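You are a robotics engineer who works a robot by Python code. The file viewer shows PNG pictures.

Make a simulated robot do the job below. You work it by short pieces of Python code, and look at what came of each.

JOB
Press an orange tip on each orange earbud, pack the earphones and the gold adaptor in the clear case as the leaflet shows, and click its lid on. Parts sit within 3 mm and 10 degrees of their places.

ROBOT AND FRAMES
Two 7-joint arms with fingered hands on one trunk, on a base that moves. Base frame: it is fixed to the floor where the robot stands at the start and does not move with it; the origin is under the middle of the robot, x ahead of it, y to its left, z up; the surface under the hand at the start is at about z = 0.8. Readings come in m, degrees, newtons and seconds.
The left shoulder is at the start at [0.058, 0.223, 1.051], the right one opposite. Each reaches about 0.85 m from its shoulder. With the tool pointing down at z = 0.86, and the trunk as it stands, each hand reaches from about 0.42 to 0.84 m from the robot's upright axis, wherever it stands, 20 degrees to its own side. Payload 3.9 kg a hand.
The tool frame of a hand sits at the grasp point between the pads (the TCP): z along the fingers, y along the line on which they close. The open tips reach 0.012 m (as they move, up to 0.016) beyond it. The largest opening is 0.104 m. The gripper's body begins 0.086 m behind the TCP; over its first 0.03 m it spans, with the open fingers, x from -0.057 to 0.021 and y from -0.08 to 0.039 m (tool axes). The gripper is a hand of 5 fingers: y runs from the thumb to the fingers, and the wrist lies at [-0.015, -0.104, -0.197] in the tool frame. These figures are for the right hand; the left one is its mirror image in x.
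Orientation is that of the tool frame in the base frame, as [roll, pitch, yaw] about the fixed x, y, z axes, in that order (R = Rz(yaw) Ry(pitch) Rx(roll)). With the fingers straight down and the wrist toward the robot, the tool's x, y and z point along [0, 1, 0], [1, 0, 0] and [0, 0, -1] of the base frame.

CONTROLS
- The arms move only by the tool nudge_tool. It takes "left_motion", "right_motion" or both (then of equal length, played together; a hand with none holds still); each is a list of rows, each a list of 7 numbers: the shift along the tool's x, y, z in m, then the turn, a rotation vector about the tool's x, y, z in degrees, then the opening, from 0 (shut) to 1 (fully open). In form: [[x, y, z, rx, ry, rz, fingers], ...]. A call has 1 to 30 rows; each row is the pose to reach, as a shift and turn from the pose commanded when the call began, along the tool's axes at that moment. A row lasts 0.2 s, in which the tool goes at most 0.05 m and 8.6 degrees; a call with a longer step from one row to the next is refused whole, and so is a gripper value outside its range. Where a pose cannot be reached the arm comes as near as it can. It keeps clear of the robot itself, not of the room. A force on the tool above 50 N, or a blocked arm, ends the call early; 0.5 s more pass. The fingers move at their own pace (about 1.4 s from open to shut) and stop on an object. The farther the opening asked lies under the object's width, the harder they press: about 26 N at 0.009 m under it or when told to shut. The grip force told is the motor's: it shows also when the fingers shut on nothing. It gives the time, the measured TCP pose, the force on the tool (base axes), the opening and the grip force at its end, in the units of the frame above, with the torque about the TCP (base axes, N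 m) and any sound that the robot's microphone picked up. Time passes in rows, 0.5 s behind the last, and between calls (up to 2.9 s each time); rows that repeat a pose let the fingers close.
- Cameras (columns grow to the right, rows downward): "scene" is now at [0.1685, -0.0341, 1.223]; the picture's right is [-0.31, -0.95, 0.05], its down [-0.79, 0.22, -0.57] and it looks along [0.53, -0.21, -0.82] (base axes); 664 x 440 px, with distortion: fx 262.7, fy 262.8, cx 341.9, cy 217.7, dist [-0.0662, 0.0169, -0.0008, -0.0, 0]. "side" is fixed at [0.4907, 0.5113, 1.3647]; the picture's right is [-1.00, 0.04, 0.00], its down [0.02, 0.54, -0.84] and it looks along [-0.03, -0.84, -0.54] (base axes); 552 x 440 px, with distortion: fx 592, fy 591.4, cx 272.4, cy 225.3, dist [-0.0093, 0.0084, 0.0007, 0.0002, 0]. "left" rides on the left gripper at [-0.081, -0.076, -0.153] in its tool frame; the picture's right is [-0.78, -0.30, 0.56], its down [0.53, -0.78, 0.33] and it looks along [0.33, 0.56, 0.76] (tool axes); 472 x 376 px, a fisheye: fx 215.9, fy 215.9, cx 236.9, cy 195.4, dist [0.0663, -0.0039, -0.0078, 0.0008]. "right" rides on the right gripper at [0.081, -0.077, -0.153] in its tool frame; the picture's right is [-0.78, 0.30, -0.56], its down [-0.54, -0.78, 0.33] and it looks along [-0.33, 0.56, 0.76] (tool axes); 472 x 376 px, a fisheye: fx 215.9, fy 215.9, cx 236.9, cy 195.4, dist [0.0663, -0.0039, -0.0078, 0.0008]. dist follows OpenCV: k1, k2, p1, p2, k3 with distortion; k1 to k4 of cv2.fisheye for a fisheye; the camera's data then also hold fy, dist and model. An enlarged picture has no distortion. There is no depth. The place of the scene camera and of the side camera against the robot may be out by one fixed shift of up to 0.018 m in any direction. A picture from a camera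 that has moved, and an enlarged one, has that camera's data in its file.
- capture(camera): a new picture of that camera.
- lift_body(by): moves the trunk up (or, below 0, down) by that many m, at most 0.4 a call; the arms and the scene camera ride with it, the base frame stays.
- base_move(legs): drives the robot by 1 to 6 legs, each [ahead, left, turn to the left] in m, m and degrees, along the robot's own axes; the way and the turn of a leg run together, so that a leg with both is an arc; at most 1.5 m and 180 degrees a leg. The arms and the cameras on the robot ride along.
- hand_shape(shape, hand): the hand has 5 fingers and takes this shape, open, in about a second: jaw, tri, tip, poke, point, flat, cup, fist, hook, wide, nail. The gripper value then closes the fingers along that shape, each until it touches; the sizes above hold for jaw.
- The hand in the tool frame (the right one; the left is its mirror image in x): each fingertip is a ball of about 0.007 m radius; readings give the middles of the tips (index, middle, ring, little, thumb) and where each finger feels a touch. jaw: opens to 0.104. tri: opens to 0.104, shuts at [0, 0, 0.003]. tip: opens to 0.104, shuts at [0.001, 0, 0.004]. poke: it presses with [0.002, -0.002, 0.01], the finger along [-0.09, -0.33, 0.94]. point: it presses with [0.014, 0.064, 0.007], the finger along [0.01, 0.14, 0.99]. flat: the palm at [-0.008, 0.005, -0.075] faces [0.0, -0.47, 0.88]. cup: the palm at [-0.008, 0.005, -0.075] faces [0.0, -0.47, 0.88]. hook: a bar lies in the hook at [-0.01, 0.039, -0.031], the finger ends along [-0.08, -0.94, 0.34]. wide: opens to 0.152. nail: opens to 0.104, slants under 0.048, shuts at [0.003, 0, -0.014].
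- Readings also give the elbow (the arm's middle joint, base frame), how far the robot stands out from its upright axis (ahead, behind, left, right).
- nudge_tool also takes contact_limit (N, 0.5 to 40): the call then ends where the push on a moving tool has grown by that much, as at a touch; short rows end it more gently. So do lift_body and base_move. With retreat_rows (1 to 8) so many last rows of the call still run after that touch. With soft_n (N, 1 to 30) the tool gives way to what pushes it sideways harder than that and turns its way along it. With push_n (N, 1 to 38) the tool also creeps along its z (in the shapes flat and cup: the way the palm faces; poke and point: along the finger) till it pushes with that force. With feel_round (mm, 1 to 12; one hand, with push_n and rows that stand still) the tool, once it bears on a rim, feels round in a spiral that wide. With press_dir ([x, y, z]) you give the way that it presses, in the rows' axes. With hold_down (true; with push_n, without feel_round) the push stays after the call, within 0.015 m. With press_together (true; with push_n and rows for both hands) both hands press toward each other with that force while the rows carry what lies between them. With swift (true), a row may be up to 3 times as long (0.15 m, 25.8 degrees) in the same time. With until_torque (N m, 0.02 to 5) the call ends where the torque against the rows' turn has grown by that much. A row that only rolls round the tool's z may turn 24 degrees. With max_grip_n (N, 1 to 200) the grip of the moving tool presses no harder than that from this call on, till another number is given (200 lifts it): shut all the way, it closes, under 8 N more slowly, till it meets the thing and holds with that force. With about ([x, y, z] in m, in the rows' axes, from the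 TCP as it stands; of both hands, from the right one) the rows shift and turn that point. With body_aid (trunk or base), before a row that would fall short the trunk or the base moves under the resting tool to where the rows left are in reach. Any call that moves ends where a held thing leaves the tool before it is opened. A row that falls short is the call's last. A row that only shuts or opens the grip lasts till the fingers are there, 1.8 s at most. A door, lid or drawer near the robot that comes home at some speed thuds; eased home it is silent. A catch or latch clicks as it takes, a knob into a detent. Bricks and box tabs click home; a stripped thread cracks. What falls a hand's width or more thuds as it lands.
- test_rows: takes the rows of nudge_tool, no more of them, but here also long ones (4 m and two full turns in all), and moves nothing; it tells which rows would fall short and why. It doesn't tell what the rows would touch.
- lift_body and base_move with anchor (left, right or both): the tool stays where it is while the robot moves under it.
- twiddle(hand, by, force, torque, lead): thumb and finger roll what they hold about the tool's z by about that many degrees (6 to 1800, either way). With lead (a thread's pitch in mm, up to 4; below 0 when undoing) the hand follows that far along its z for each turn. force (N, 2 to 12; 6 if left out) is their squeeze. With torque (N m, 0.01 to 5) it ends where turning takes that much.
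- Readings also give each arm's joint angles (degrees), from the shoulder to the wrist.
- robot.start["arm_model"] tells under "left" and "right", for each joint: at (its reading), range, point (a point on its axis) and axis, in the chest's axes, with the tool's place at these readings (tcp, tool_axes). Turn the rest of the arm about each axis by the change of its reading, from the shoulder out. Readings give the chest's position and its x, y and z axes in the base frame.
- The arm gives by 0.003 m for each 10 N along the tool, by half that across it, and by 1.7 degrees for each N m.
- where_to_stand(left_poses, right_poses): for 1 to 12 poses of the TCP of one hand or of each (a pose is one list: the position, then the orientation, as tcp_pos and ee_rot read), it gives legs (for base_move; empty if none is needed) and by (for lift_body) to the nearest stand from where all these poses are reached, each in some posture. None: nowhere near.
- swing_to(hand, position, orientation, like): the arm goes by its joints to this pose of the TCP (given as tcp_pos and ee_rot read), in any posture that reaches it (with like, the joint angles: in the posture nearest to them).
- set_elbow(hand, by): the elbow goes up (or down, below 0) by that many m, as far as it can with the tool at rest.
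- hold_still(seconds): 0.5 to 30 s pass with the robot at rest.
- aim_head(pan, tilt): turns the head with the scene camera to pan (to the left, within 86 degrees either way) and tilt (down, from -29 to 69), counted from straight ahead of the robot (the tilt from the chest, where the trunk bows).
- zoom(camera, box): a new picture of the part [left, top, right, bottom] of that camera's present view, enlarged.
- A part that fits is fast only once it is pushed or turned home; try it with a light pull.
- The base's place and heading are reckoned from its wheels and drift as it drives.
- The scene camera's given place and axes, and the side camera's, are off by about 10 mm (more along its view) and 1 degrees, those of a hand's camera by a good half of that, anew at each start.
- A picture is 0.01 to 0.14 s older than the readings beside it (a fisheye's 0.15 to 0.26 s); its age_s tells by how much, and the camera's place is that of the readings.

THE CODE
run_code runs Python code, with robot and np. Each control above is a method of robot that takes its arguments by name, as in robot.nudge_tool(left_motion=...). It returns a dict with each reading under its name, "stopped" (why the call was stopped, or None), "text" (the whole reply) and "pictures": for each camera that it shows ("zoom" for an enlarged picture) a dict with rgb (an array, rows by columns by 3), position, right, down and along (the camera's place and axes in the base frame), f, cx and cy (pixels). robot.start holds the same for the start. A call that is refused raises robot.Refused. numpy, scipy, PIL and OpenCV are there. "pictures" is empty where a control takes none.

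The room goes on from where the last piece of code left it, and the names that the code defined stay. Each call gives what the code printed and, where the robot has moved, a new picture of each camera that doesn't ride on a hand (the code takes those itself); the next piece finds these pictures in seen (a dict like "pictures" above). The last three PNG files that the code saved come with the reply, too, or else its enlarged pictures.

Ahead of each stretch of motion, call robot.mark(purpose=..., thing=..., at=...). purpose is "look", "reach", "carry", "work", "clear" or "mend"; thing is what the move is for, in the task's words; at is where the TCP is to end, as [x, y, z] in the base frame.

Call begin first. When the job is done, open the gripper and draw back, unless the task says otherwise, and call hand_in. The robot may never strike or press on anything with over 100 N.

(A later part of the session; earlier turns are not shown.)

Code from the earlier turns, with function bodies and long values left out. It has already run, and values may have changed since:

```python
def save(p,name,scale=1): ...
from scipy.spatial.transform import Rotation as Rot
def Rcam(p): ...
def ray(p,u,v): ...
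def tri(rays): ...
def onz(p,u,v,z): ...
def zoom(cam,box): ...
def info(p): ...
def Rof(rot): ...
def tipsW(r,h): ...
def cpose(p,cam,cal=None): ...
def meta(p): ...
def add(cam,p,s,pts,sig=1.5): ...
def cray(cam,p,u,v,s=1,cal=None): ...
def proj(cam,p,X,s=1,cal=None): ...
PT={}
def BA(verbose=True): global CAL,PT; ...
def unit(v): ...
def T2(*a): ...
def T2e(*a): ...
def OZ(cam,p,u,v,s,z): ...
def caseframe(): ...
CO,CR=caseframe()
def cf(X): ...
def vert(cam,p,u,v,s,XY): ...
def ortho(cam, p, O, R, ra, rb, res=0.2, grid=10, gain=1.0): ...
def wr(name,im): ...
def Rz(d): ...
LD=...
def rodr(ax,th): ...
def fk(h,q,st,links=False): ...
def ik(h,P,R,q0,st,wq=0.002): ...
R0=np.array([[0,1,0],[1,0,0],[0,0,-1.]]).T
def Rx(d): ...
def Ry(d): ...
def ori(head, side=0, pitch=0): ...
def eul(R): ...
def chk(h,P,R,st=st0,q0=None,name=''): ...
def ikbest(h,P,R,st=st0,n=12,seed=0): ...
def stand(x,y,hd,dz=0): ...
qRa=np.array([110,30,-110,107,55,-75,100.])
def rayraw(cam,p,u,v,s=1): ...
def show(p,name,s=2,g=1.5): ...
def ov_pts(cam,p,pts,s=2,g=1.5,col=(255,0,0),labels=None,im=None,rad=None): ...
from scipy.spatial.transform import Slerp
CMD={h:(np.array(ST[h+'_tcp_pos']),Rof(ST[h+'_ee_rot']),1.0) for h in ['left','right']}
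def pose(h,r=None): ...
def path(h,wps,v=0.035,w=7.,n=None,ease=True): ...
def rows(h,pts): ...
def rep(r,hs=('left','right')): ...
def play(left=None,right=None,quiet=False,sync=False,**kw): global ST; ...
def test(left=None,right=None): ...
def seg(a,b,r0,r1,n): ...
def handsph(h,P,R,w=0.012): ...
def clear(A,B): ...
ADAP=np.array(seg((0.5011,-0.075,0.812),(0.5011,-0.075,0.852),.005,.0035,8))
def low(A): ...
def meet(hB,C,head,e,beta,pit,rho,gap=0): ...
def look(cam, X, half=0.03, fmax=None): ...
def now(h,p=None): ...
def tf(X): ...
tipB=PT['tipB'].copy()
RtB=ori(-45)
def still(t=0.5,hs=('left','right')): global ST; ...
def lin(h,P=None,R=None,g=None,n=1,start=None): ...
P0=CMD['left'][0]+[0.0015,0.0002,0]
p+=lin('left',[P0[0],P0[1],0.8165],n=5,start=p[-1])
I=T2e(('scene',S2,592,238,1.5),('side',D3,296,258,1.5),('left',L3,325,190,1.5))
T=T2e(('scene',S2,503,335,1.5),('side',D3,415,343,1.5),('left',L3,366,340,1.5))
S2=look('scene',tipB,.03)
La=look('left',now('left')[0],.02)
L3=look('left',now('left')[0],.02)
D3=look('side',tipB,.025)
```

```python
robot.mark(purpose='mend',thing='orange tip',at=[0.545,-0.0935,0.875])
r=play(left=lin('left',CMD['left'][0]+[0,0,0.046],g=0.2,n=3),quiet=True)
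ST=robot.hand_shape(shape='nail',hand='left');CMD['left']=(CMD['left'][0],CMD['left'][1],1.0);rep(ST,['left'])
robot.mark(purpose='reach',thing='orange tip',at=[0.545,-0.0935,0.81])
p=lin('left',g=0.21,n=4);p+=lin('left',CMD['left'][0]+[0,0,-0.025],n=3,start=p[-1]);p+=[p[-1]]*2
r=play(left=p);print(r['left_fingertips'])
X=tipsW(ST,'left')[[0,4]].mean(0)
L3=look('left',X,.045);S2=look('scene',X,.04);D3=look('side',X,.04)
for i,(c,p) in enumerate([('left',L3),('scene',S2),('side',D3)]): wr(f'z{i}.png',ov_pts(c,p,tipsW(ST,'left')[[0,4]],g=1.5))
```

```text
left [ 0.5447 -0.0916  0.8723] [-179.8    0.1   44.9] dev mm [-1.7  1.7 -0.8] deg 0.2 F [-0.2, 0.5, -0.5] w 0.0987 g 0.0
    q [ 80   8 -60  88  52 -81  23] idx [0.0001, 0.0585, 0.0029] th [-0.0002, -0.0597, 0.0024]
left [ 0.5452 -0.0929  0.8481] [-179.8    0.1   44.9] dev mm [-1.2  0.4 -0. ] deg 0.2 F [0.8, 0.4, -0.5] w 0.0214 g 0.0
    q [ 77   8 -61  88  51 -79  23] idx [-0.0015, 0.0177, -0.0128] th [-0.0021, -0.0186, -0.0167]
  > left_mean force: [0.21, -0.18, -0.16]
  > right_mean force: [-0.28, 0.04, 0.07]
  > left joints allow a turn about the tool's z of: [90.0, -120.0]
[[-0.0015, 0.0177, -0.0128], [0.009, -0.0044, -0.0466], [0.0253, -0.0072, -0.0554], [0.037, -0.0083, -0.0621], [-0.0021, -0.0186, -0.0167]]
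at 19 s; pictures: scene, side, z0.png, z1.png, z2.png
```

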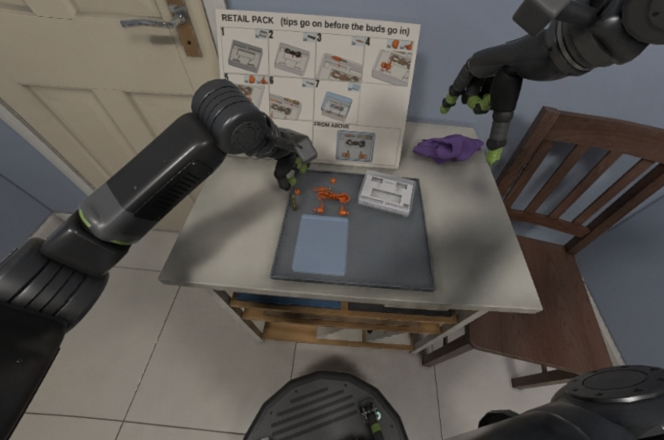

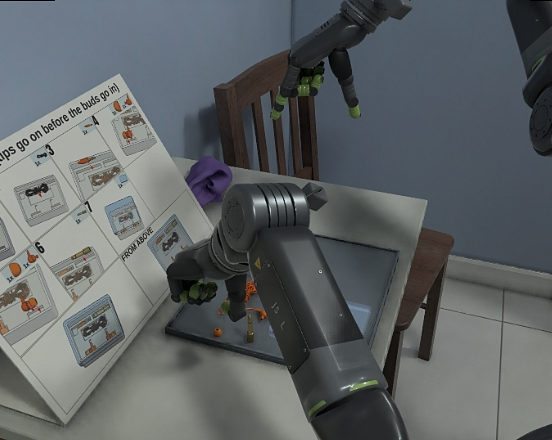

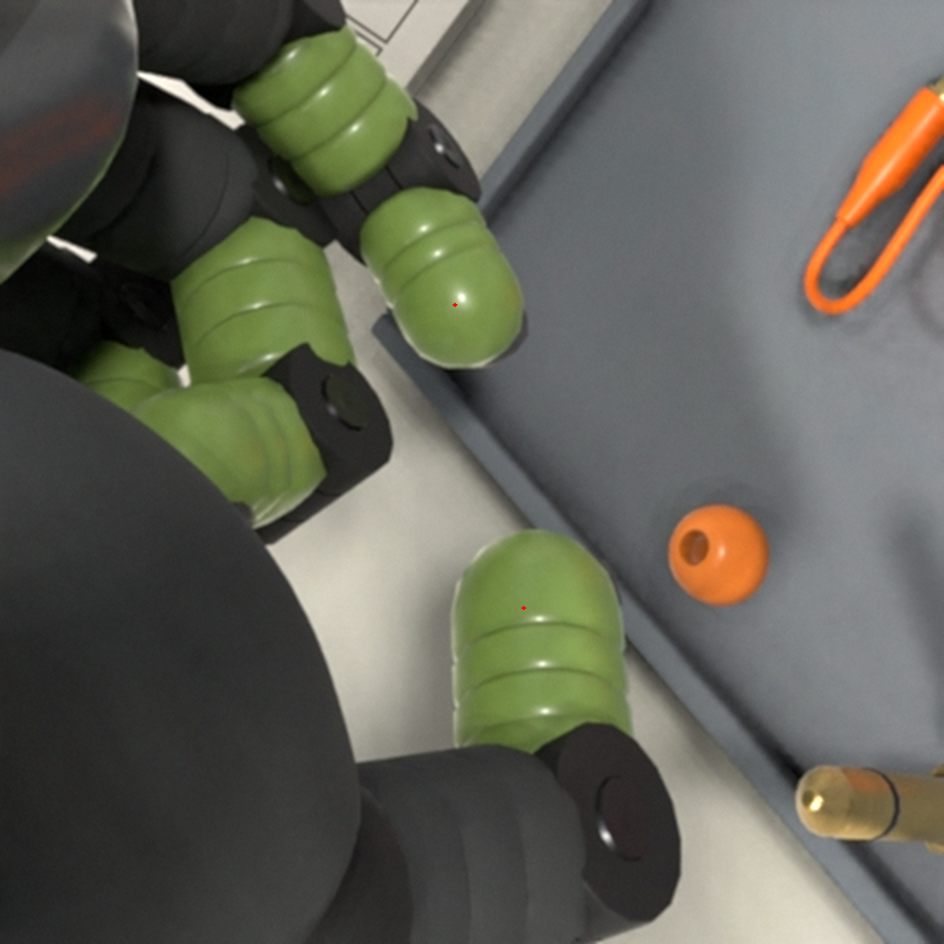

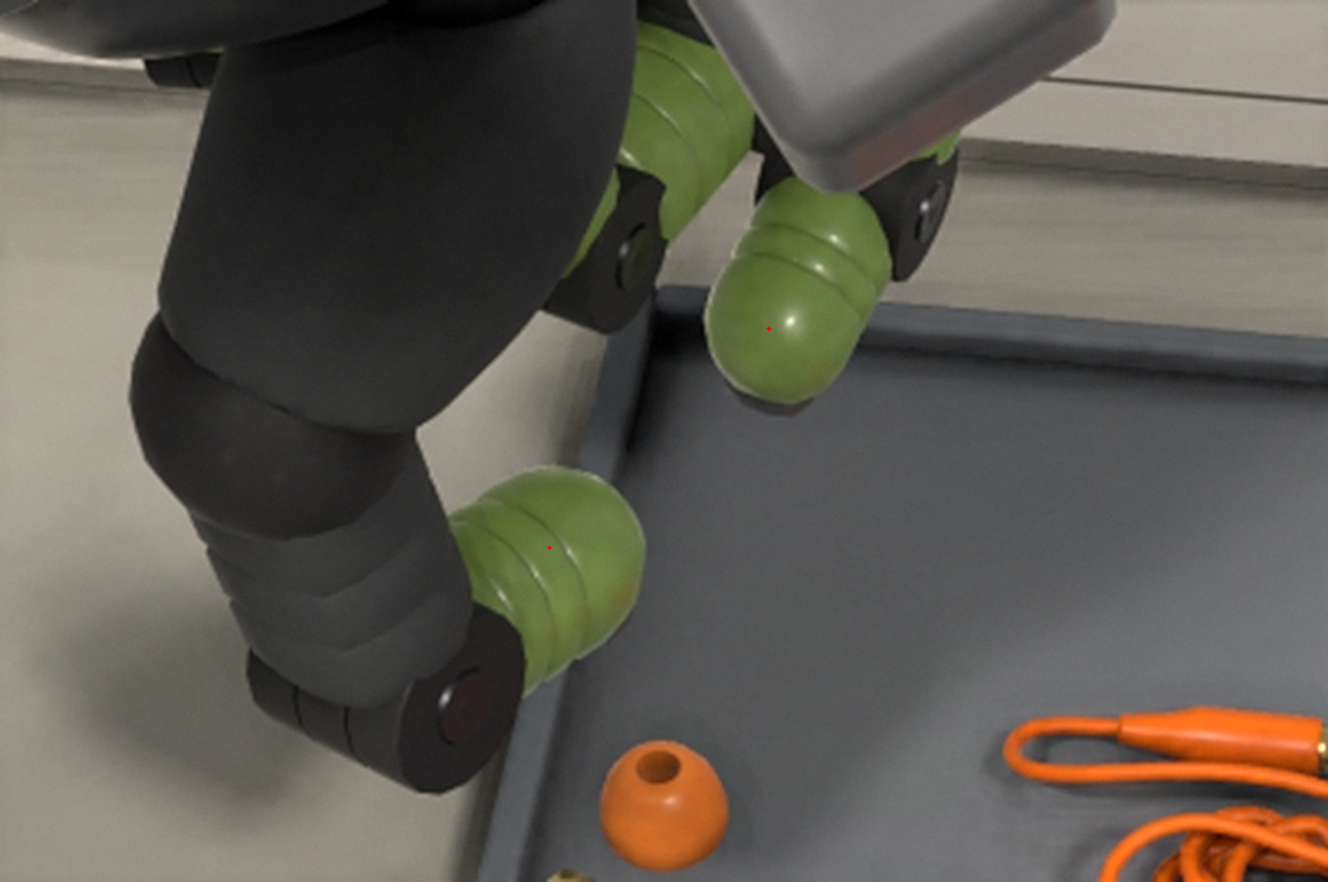

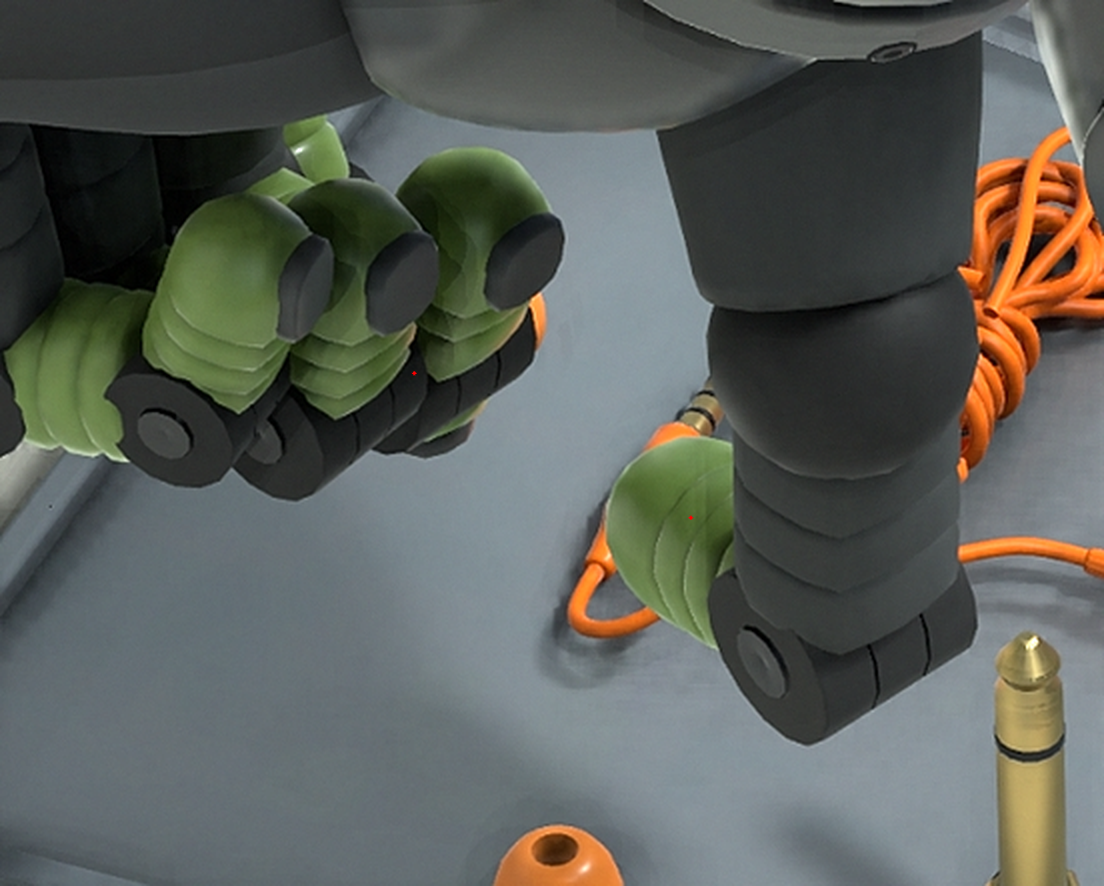

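```python
Pc,Rc,_=CMD['left']
def tl(X,h='left'): return np.round(CMD[h][1].T@(np.array(X)-CMD[h][0])*1e3,1)
for k,a in {'index':[('left',L3,459,303,2),('scene',S2,778,330,2)],'thumb':[('left',L3,537,612,2),('scene',S2,560,550,2),('side',D3,692,520,2)],
 'tip':[('left',L3,695,547,2),('scene',S2,658,767,2),('side',D3,555,849,2)],'nail_i':[('left',L3,512,348,2),('scene',S2,778,412,2),('side',D3,452,448,2)],
 'IPcap':[('left',L3,622,816,2),('scene',S2,466,707,2)],'adaptor':[('left',L3,812,801,2),('side',D3,1027,636,2)]}.items():
    X,e=T2e(*a);print(k,X,e,tl(X))
print('IP other cap',tl(OZ('side',D3,763,661,2,T2(('left',L3,622,816,2),('scene',S2,466,707,2))[2])))
```

```text
index [ 0.5529 -0.1067  0.8641] [0.12 0.12] [ -4.8  14.1 -16. ]
thumb [ 0.5303 -0.0817  0.8641] [0.76 0.58 0.27] [ -3.2 -19.6 -16. ]
tip [ 0.5451 -0.0901  0.8178] [0.3  0.24 0.08] [ 1.4 -3.2 30.3]
nail_i [ 0.5535 -0.1052  0.8531] [0.86 0.93 0.11] [-3.4 13.5 -5. ]
IPcap [ 0.5097 -0.0701  0.8695] [0.17 0.17] [ -9.5 -42.3 -21.4]
adaptor [ 0.5011 -0.0757  0.8552] [0.11 0.11] [-19.5 -44.5  -7.1]
IP other cap [  9.5 -41.9 -21.4]
at 19 s; pictures: none, as the robot has not moved
```

```python
tipB=np.array([0.5451,-0.0901,0.8178]);RtB=ori(-41)
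Pg=tipB-RtB@np.array([-0.0033,-0.0008,0]);print(Pg)
p=lin('left',[Pg[0],Pg[1],0.835],RtB,g=0.21,n=2);p+=lin('left',[Pg[0],Pg[1],0.812],n=3,start=p[-1]);p+=[p[-1]]*2
r=play(left=p)
X=tipB
L3=look('left',X+[-.012,0.008,0],.045);S2=look('scene',X,.04);D3=look('side',X+[-.012,0.008,0],.04)
for i,(c,p) in enumerate([('left',L3),('scene',S2),('side',D3)]): wr(f'z{i}.png',ov_pts(c,p,tipsW(ST,'left')[[0,4]],g=1.5))
```

```text
[ 0.5479 -0.0881  0.8178]
left [ 0.5453 -0.0862  0.8114] [-180.    -0.1   48.9] dev mm [-2.6  1.9 -0.6] deg 0.1 F [0.5, 0.2, 0.5] w 0.0214 g 0.0
    q [ 74   9 -63  89  45 -77  27] idx [-0.0015, 0.0177, -0.0128] th [-0.0021, -0.0186, -0.0167]
  > left_mean force: [-0.28, 0.1, -0.66]
  > right_mean force: [-0.01, 0.24, -0.26]
  > left joints allow a turn about the tool's z of: [90.0, -110.0]
at 21 s; pictures: scene, side, z0.png, z1.png, z2.png
```

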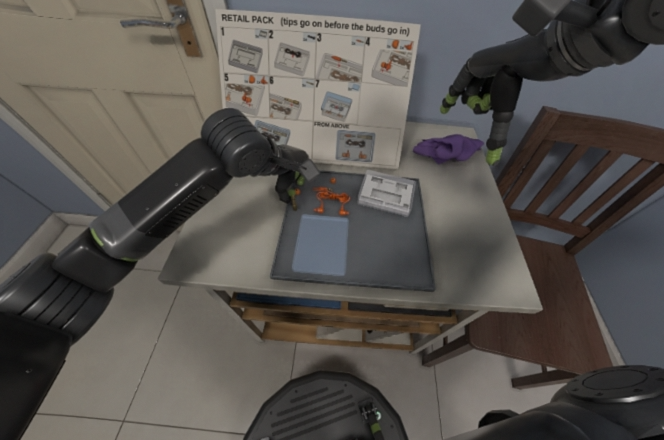

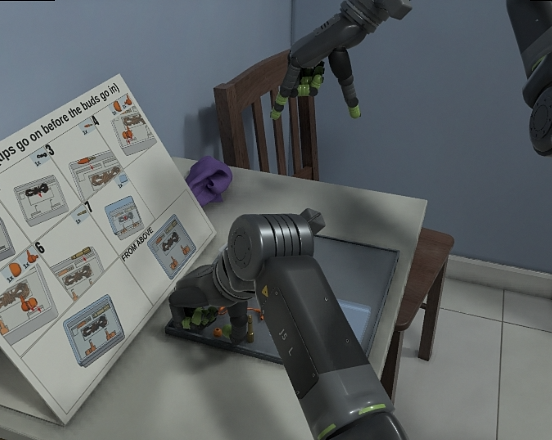

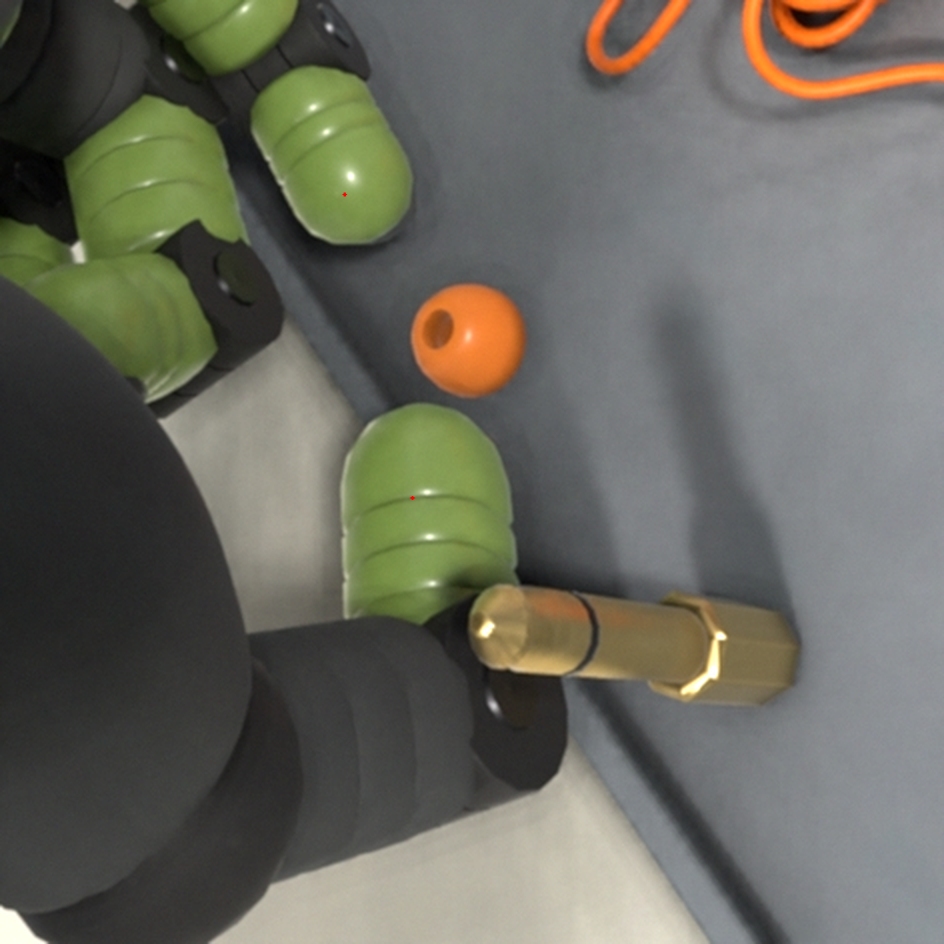

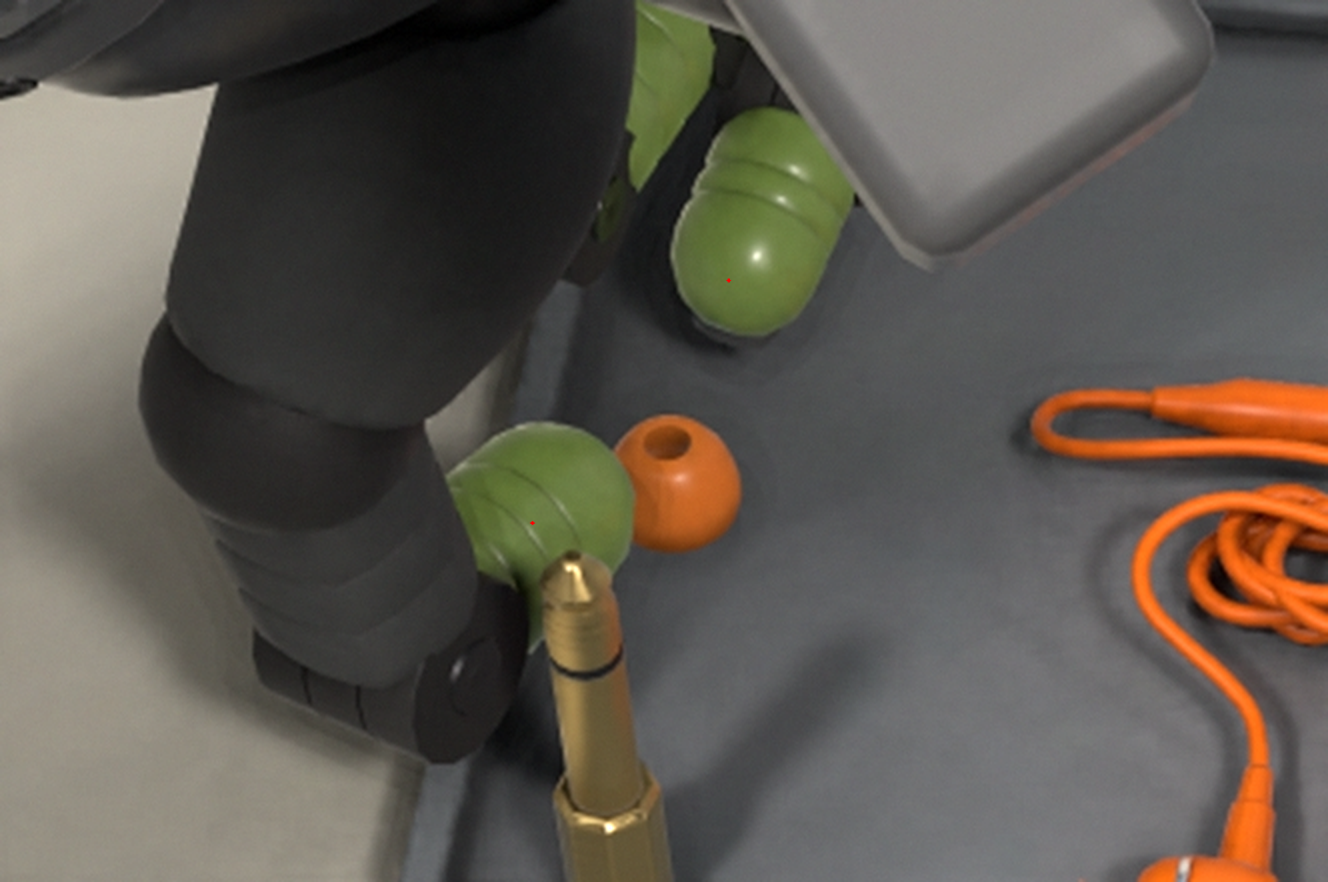

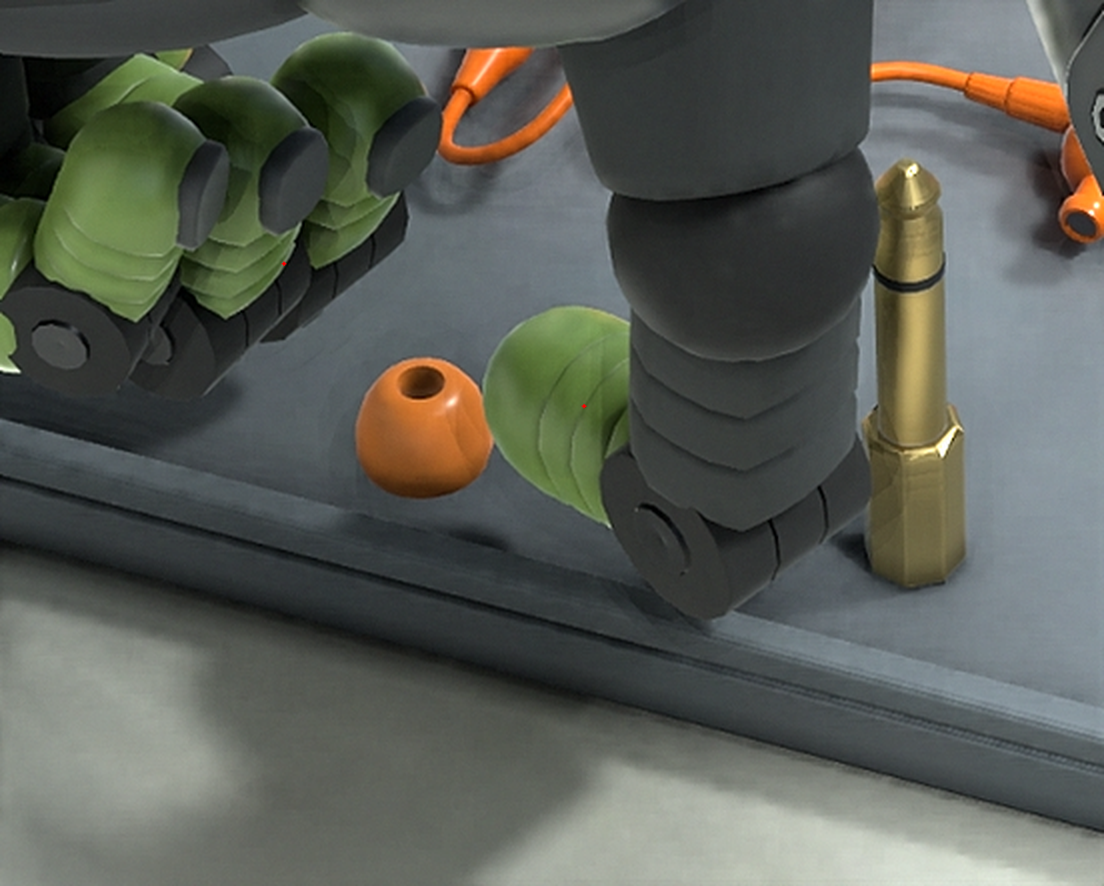

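```python
T,e=T2e(('left',L3,438,329,2),('scene',S2,666,441,2),('side',D3,421,381,2));print(tl(T),e)
Th,e=T2e(('left',L3,425,490,2),('scene',S2,545,510,2),('side',D3,572,395,2));print(tl(Th),e)
for z in [Th[2]-.002,Th[2]-.004]: print(tl(OZ('left',L3,349,180,2,z)),tl(OZ('scene',S2,745,262,2,z)))
print(tl(PT['adap_top']))
```

```text
[-3.4 -1.  -5.6] [1.14 0.68 0.5 ]
[ -2.9 -20.5 -15.8] [1.17 0.63 0.56]
[ -3.8  14.6 -13.8] [ -2.9  15.9 -13.8]
[ -2.6  16.  -11.8] [ -1.9  17.5 -11.8]
[-21.3 -43.5 -43.1]
at 21 s; pictures: none, as the robot has not moved
```

```python
Pc,Rc,g=CMD['left'];P1=Pc+Rc@np.array([-0.0005,0.0007,0.004])
def syncz(h,r=None):
    # after a creeping push: keep the commanded x,y, take z from the reading
    P,R,g=CMD[h];CMD[h]=(np.array([P[0],P[1],pose(h,r)[0][2]]),R,g)
p=lin('left',P1,n=1);p+=[p[-1]]*5
r=play(left=p,push_n=3);CMD['left']=(P1,Rc,g);syncz('left')
L3=look('left',tipB,.03);D3=look('side',tipB,.03)
show(L3,'z0.png',1.5,1.3);show(D3,'z1.png',1.5,1.3)
```

```text
left [ 0.5463 -0.0868  0.803 ] [179.9  -0.1  48.9] dev mm [-1.8  2.2 -5. ] deg 0.2 F [0.2, 0.1, 5.2] w 0.021 g 0.0
    q [ 73   9 -63  88  44 -76  27] idx [-0.0015, 0.0177, -0.0128] th [-0.002, -0.0187, -0.0147]
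  > left_mean force: [-0.17, 0.02, 0.87]
  > left_touch: [-, -, -, -, [0.0018, -0.0264, -0.0094]]
  > right_mean force: [0.01, -0.02, -0.05]
  > left joints allow a turn about the tool's z of: [90.0, -110.0]
at 22 s; pictures: scene, side, z0.png, z1.png
```

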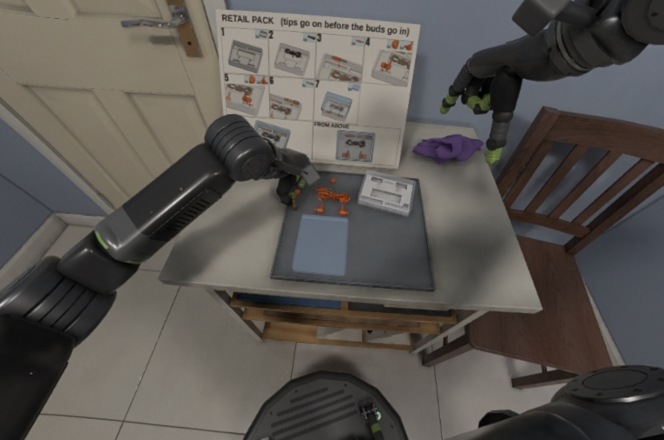

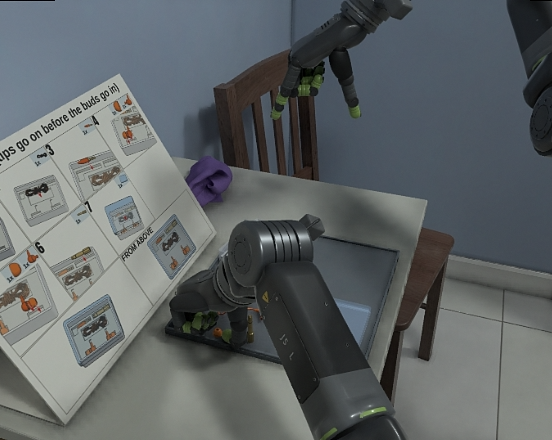

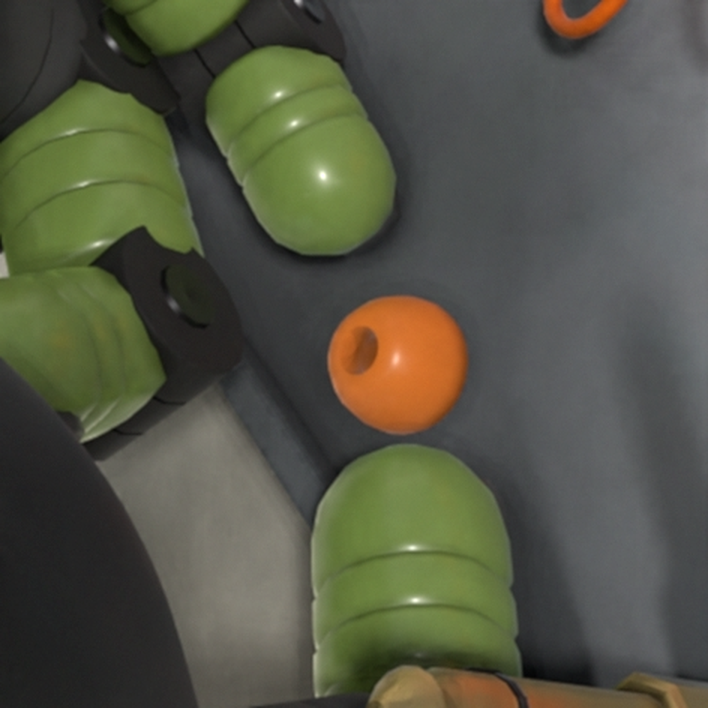

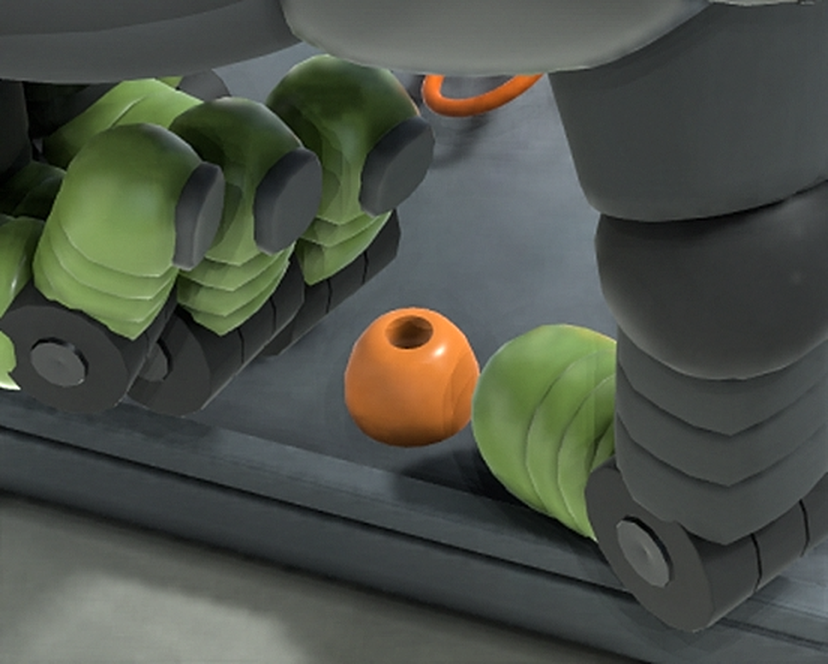

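```python
c=CMD['left'];p=lin('left',g=0.0,n=4)
r=play(left=p,push_n=3,max_grip_n=5);CMD['left']=(c[0],c[1],0.0);syncz('left')
L3=look('left',tipB,.03);D3=look('side',tipB,.03);S2=look('scene',tipB,.03)
show(L3,'z0.png',1.5,1.3);show(D3,'z1.png',1.5,1.3);show(S2,'z2.png',1.5,1.3)
```

```text
left [ 0.5465 -0.0877  0.8012] [179.9  -0.1  49.1] dev mm [-1.6  1.3 -1.8] deg 0.2 F [0.5, -0.2, 1.9] w 0.0065 g 5.2
    q [ 73   9 -63  88  44 -76  27] idx [-0.0044, 0.0089, -0.0136] th [-0.0031, -0.0129, -0.015]
  > left_mean force: [0.14, -0.86, 2.29]
  > left_touch: [[-0.0039, 0.0054, -0.0092], -, -, -, [-0.0008, -0.0072, -0.0086]]
  > right_mean force: [-0.05, 0.19, -0.12]
  > left joints allow a turn about the tool's z of: [90.0, -110.0]
at 24 s; pictures: scene, side, z0.png, z1.png, z2.png
```

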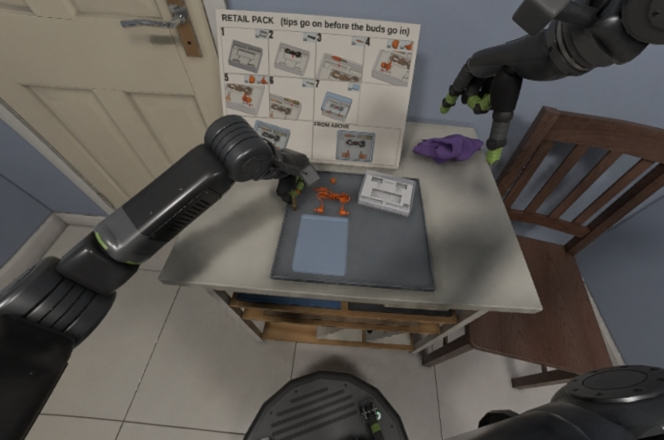

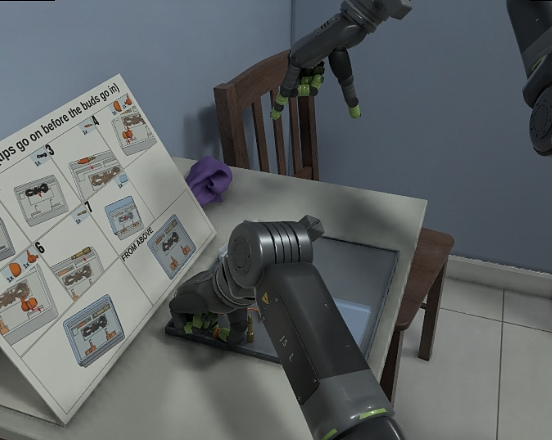

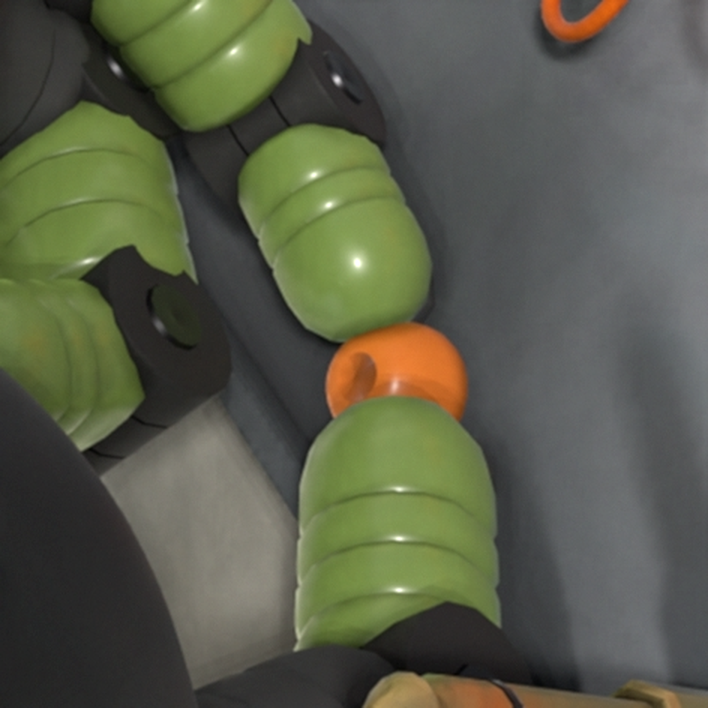

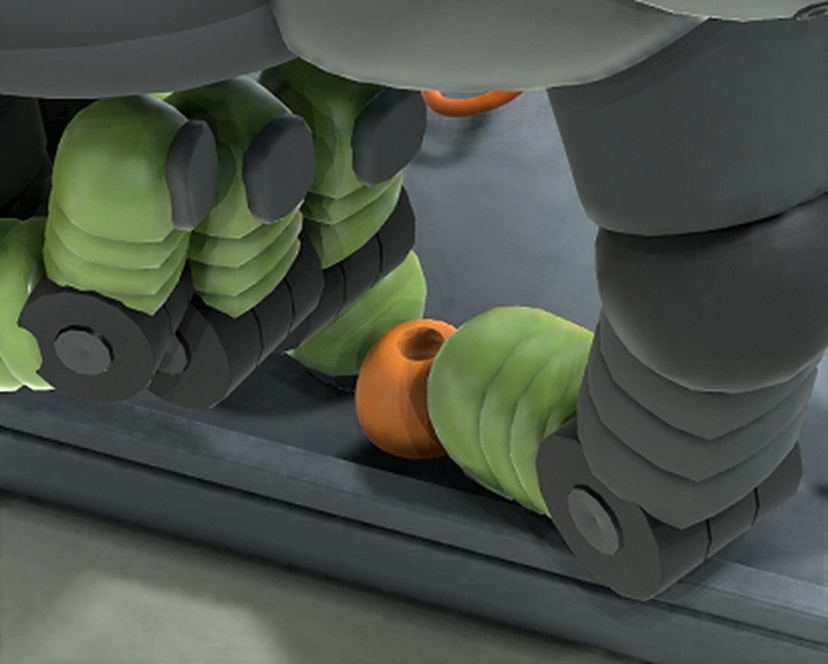

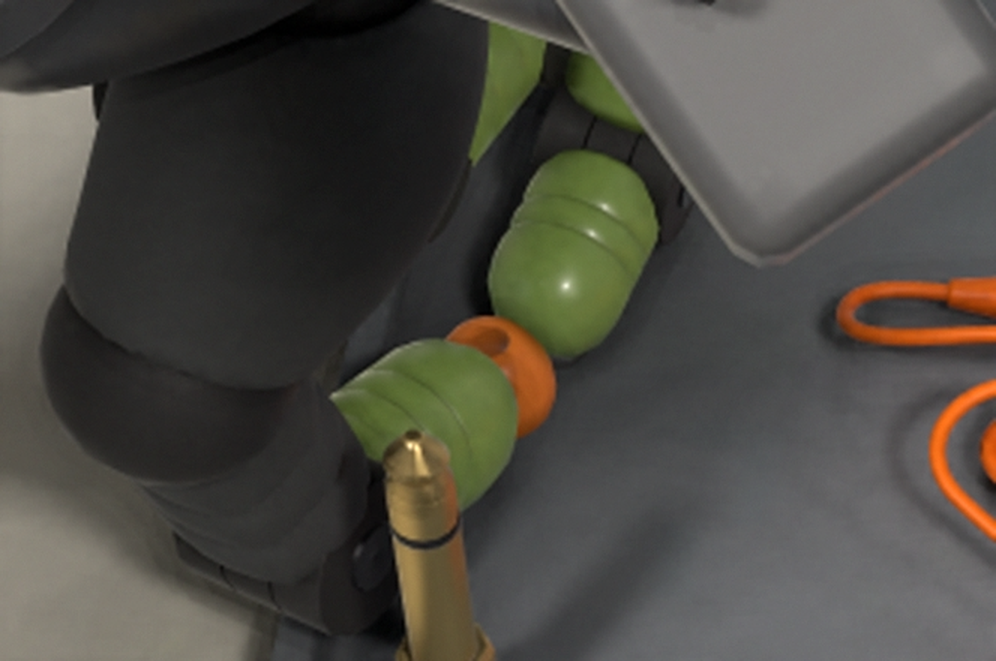

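```python
robot.mark(purpose='carry',thing='orange tip',at=[0.50,-0.10,0.89])
p=lin('left',CMD['left'][0]+[0,0,0.016],n=3);p+=[p[-1]]*2
r=play(left=p)
X=tipsW(ST,'left')[[0,4]].mean(0)
L3=look('left',X,.025);D3=look('side',X,.03);S2=look('scene',X,.03)
show(L3,'z0.png',1.5,1.3);show(D3,'z1.png',1.5,1.3);show(S2,'z2.png',1.5,1.3)
```

```text
left [ 0.5462 -0.0876  0.8158] [180.   -0.1  48.9] dev mm [-1.9  1.4 -1.4] deg 0.1 F [1.1, 1.3, 0.3] w 0.0052 g 3.2
    q [ 74   9 -62  89  45 -77  27] idx [-0.0038, 0.0089, -0.0136] th [-0.0015, -0.013, -0.0149]
  > left_mean force: [-0.39, 0.38, 0.26]
  > left_touch: [[-0.0027, 0.0021, -0.0103], -, -, -, [-0.0007, -0.0069, -0.0088]]
  > right_mean force: [-0.13, -0.3, -0.54]
  > left joints allow a turn about the tool's z of: [90.0, -110.0]
at 25 s; pictures: scene, side, z0.png, z1.png, z2.png
```

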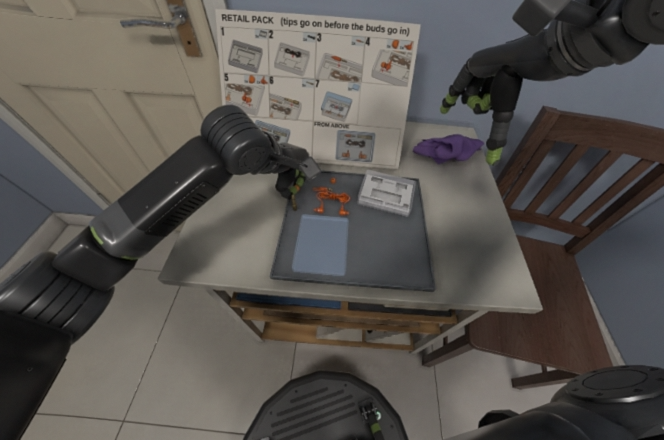

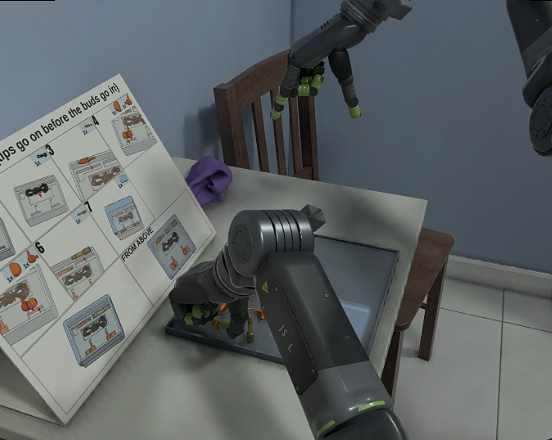

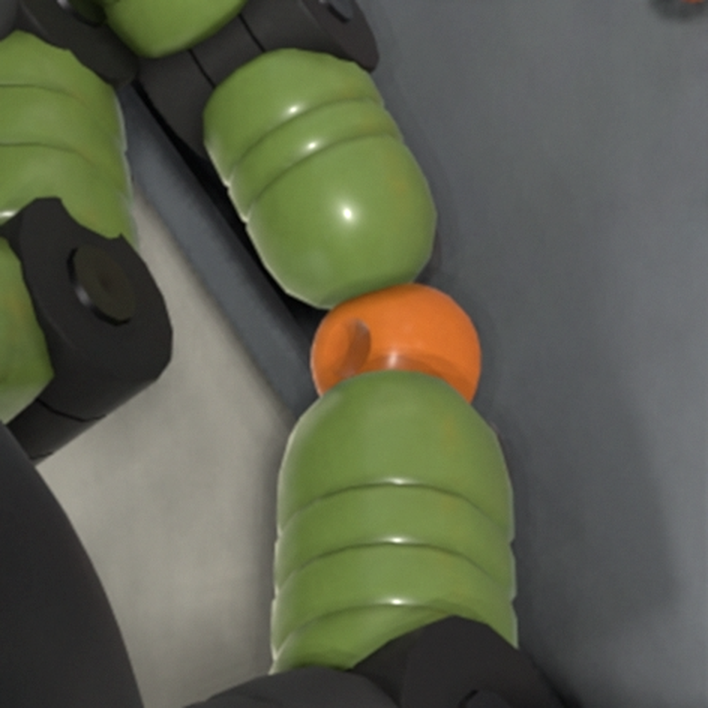

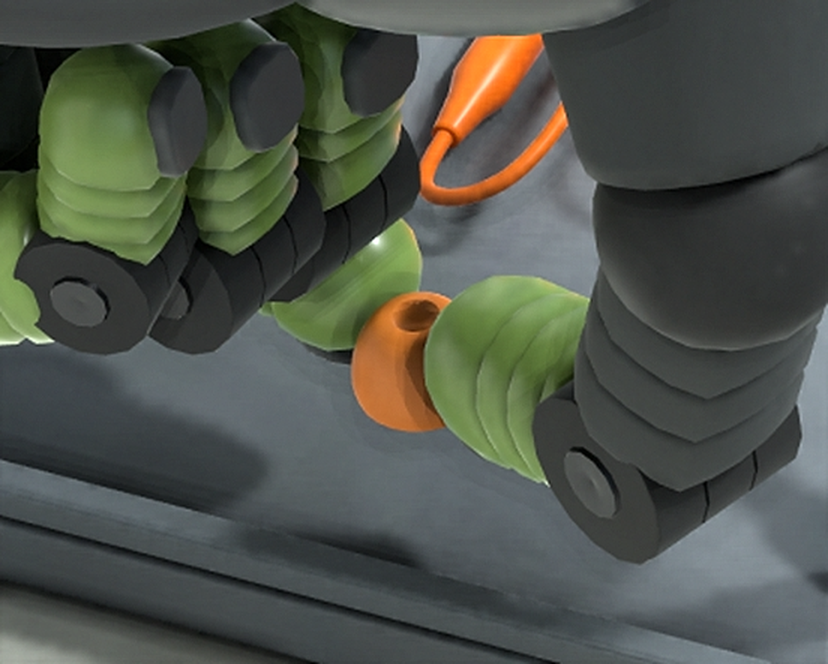

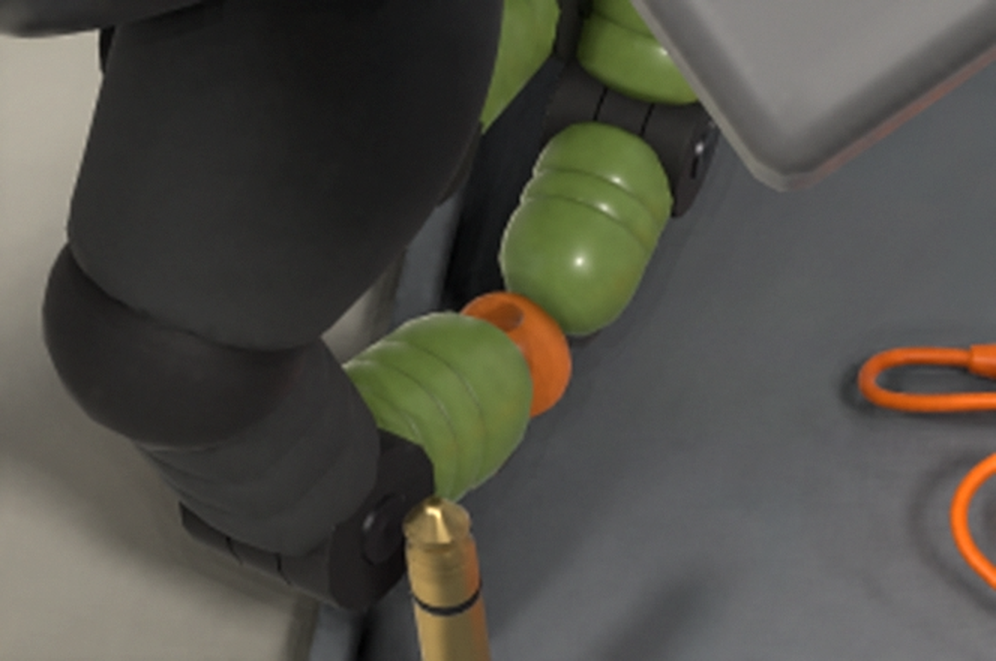

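```python
def handsph(h,P,R,w=0.012,shape='tip'):
    yi=w/2+.0065;yt=-w/2-.0075
    if shape=='tip':
        S_=seg((0,yi,.004),(.001,yi+.007,-.010),.0072,.0075,4)+seg((.001,yi+.007,-.010),(.004,yi*.6+.024,-.035),.0075,.009,5)+seg((.004,yi*.6+.024,-.035),(.01,.03,-.085),.009,.012,6)
        S_+=seg((0,yt,.003),(0,yt-.006,-.014),.008,.009,4)+seg((0,yt-.006,-.014),(0,yt*.6-.022,-.05),.009,.012,5)+seg((0,yt*.6-.022,-.05),(0,-.04,-.105),.013,.022,5)
    else:
        S_=seg((.003,yi,-.0135),(.004,yi+.013,-.021),.007,.0075,4)+seg((.004,yi+.013,-.021),(.006,yi+.03,-.038),.0075,.009,5)+seg((.006,yi+.03,-.038),(.01,.03,-.085),.009,.012,6)
        S_+=seg((.002,yt,-.015),(0,yt-.022,-.021),.008,.009,4)+seg((0,yt-.022,-.021),(0,yt-.024,-.055),.009,.012,5)+seg((0,yt-.024,-.055),(0,-.04,-.105),.013,.022,5)
    for x,z in ((-.011,-.027),(-.027,-.031),(-.042,-.037)):
        S_+=seg((x,.028,-.085),(x,.025,z),.01,.0085,5)+seg((x,.025,z),(x,.003,z),.008,.008,3)+seg((x,.003,z),(x+.002,-.007,z-.018),.007,.007,2)
    for x in (.002,-.018,-.038): S_+=seg((x,.02,-.1),(x*.5-.008,-.06,-.14),.02,.028,4)
    S_+=seg((-.015,-.07,-.155),(-.015,-.104,-.197),.04,.05,3)+[np.array([.085,-.082,-.162,.026]),np.array([.05,-.09,-.17,.02])]
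    S_=np.array(S_)
    if h=='left': S_[:,0]*=-1
    return np.c_[P+S_[:,:3]@R.T,S_[:,3]]
TIPH={'left':np.array([-0.0025,-0.0015,-0.0072]),'right':np.array([0.0025,-0.0015,-0.0072])}  # centre of the tip's base in the tool frame
def meet(hB,C,head,e,beta,pit,rho,gap=0):
    sg=1 if hB=='right' else -1;hA='left' if sg>0 else 'right'
    Rb=Rz(head)@Rx(sg*e);u=Rb@np.array([0,sg,0.]);RB=Rb@Rx(sg*beta)@Ry(-pit)@R0
    PB=C+u*0.0015+Rb[:,2]*0.003-RB[:,2]*.0035
    RA=Rb@Ry(-rho)@Rx(-sg*90)@R0
    PA=C+u*(0.0073+gap)-RA@TIPH[hA]
    return PB,RB,PA,RA,u
CASE=np.array([np.r_[CO+CR@np.array([a,b,8])*1e-3,.004] for a in np.linspace(-30,50,9) for b in np.linspace(-53,53,11)])
for head,e,beta,rho in [(-10,45,10,70),(-10,50,10,80),(0,50,10,80),(0,55,10,80),(0,55,15,90),(0,55,15,60),(-10,55,10,70)]:
    C=np.array([0.485,-0.14,0.862]);PB,RB,PA,RA,u=meet('right',C,head,e,beta,9,rho)
    A=handsph('left',PA,RA,.008,'nail');B=handsph('right',PB,RB,.01)
    print((head,e,beta,rho),'hands',clear(A,B),'big',clear(A[29:],B[29:])[0],'adap',clear(A,ADAP)[0],'case',clear(B,CASE)[0],'low',low(A),low(B))
    chk('left',PA,RA);chk('right',PB,RB,q0=qRa)
print('lid near edge',tf(OZ('scene',LD['scene'],620,757,2,0.8084)),'rim',tf(OZ('scene',LD['scene'],620,803,2,0.8124)),'far edge',tf(OZ('scene',LD['scene'],700,93,2,0.818)))
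```

```text
(-10, 45, 10, 70) hands (np.float64(1.8), 0, 1) big 27.7 adap 11.9 case 15.8 low 38.1 38.0
          left   [ 50   5 -35  87  88 -59 -37] err 0.0mm 0.0deg margin 28 elbow [0.28 0.24 0.81]
          right  [ 61  71 -68 133  18 -37 124] err 0.0mm 0.0deg margin 11 elbow [ 0.16 -0.53  0.98]
(-10, 50, 10, 80) hands (np.float64(3.1), 0, 1) big 26.8 adap 12.0 case 11.2 low 40.6 32.9
          left   [ 55   5 -37  82  91 -65 -46] err 0.0mm 0.0deg margin 28 elbow [0.3  0.24 0.83]
          right  [ 46  69 -54 132  16 -33 124] err 0.0mm 0.0deg margin 12 elbow [ 0.14 -0.52  0.95]
(0, 50, 10, 80) hands (np.float64(3.1), 0, 1) big 26.8 adap 16.5 case 11.1 low 40.6 32.9
          left   [ 51   7 -38  92  80 -56 -34] err 0.0mm 0.0deg margin 30 elbow [0.28 0.25 0.81]
          right  [ 64  73 -73 126  30 -17 113] err 0.0mm 0.0deg margin 18 elbow [ 0.15 -0.53  0.99]
(0, 55, 10, 80) hands (np.float64(3.1), 0, 1) big 26.8 adap 19.6 case 7.6 low 44.0 28.0
          left   [ 54   8 -41  92  77 -58 -29] err 0.0mm 0.0deg margin 31 elbow [0.3  0.26 0.83]
          right  [ 52  72 -61 124  31 -13 112] err 0.0mm 0.0deg margin 20 elbow [ 0.14 -0.53  0.97]
(0, 55, 15, 90) hands (np.float64(4.7), 0, 0) big 28.6 adap 16.5 case 5.6 low 43.9 23.3
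          left   [ 56   6 -40  88  84 -63 -43] err 0.0mm 0.0deg margin 29 elbow [0.3  0.25 0.83]
          right  [ 41  70 -51 123  35 -10 107] err 0.0mm 0.0deg margin 21 elbow [ 0.13 -0.53  0.95]
(0, 55, 15, 60) hands (np.float64(1.0), 0, 0) big 31.3 adap 29.0 case 5.6 low 45.7 23.3
          left   [ 54  12 -47 100  60 -52   4] err 0.0mm 0.0deg margin 35 elbow [0.29 0.27 0.83]
          right  [ 41  70 -51 123  35 -10 107] err 0.0mm 0.0deg margin 21 elbow [ 0.13 -0.53  0.95]
(-10, 55, 10, 70) hands (np.float64(1.8), 0, 1) big 27.7 adap 18.6 case 7.1 low 44.5 28.0
          left   [ 56   7 -41  88  82 -62 -29] err 0.0mm 0.0deg margin 30 elbow [0.3  0.25 0.84]
          right  [ 35  67 -44 131  14 -29 124] err 0.0mm 0.0deg margin 13 elbow [ 0.13 -0.52  0.93]
lid near edge [-136.8    7.2   -5.6] rim [-146.     5.8   -1.6] far edge [-15.7   9.9   4. ]
at 25 s; pictures: none, as the robot has not moved
```

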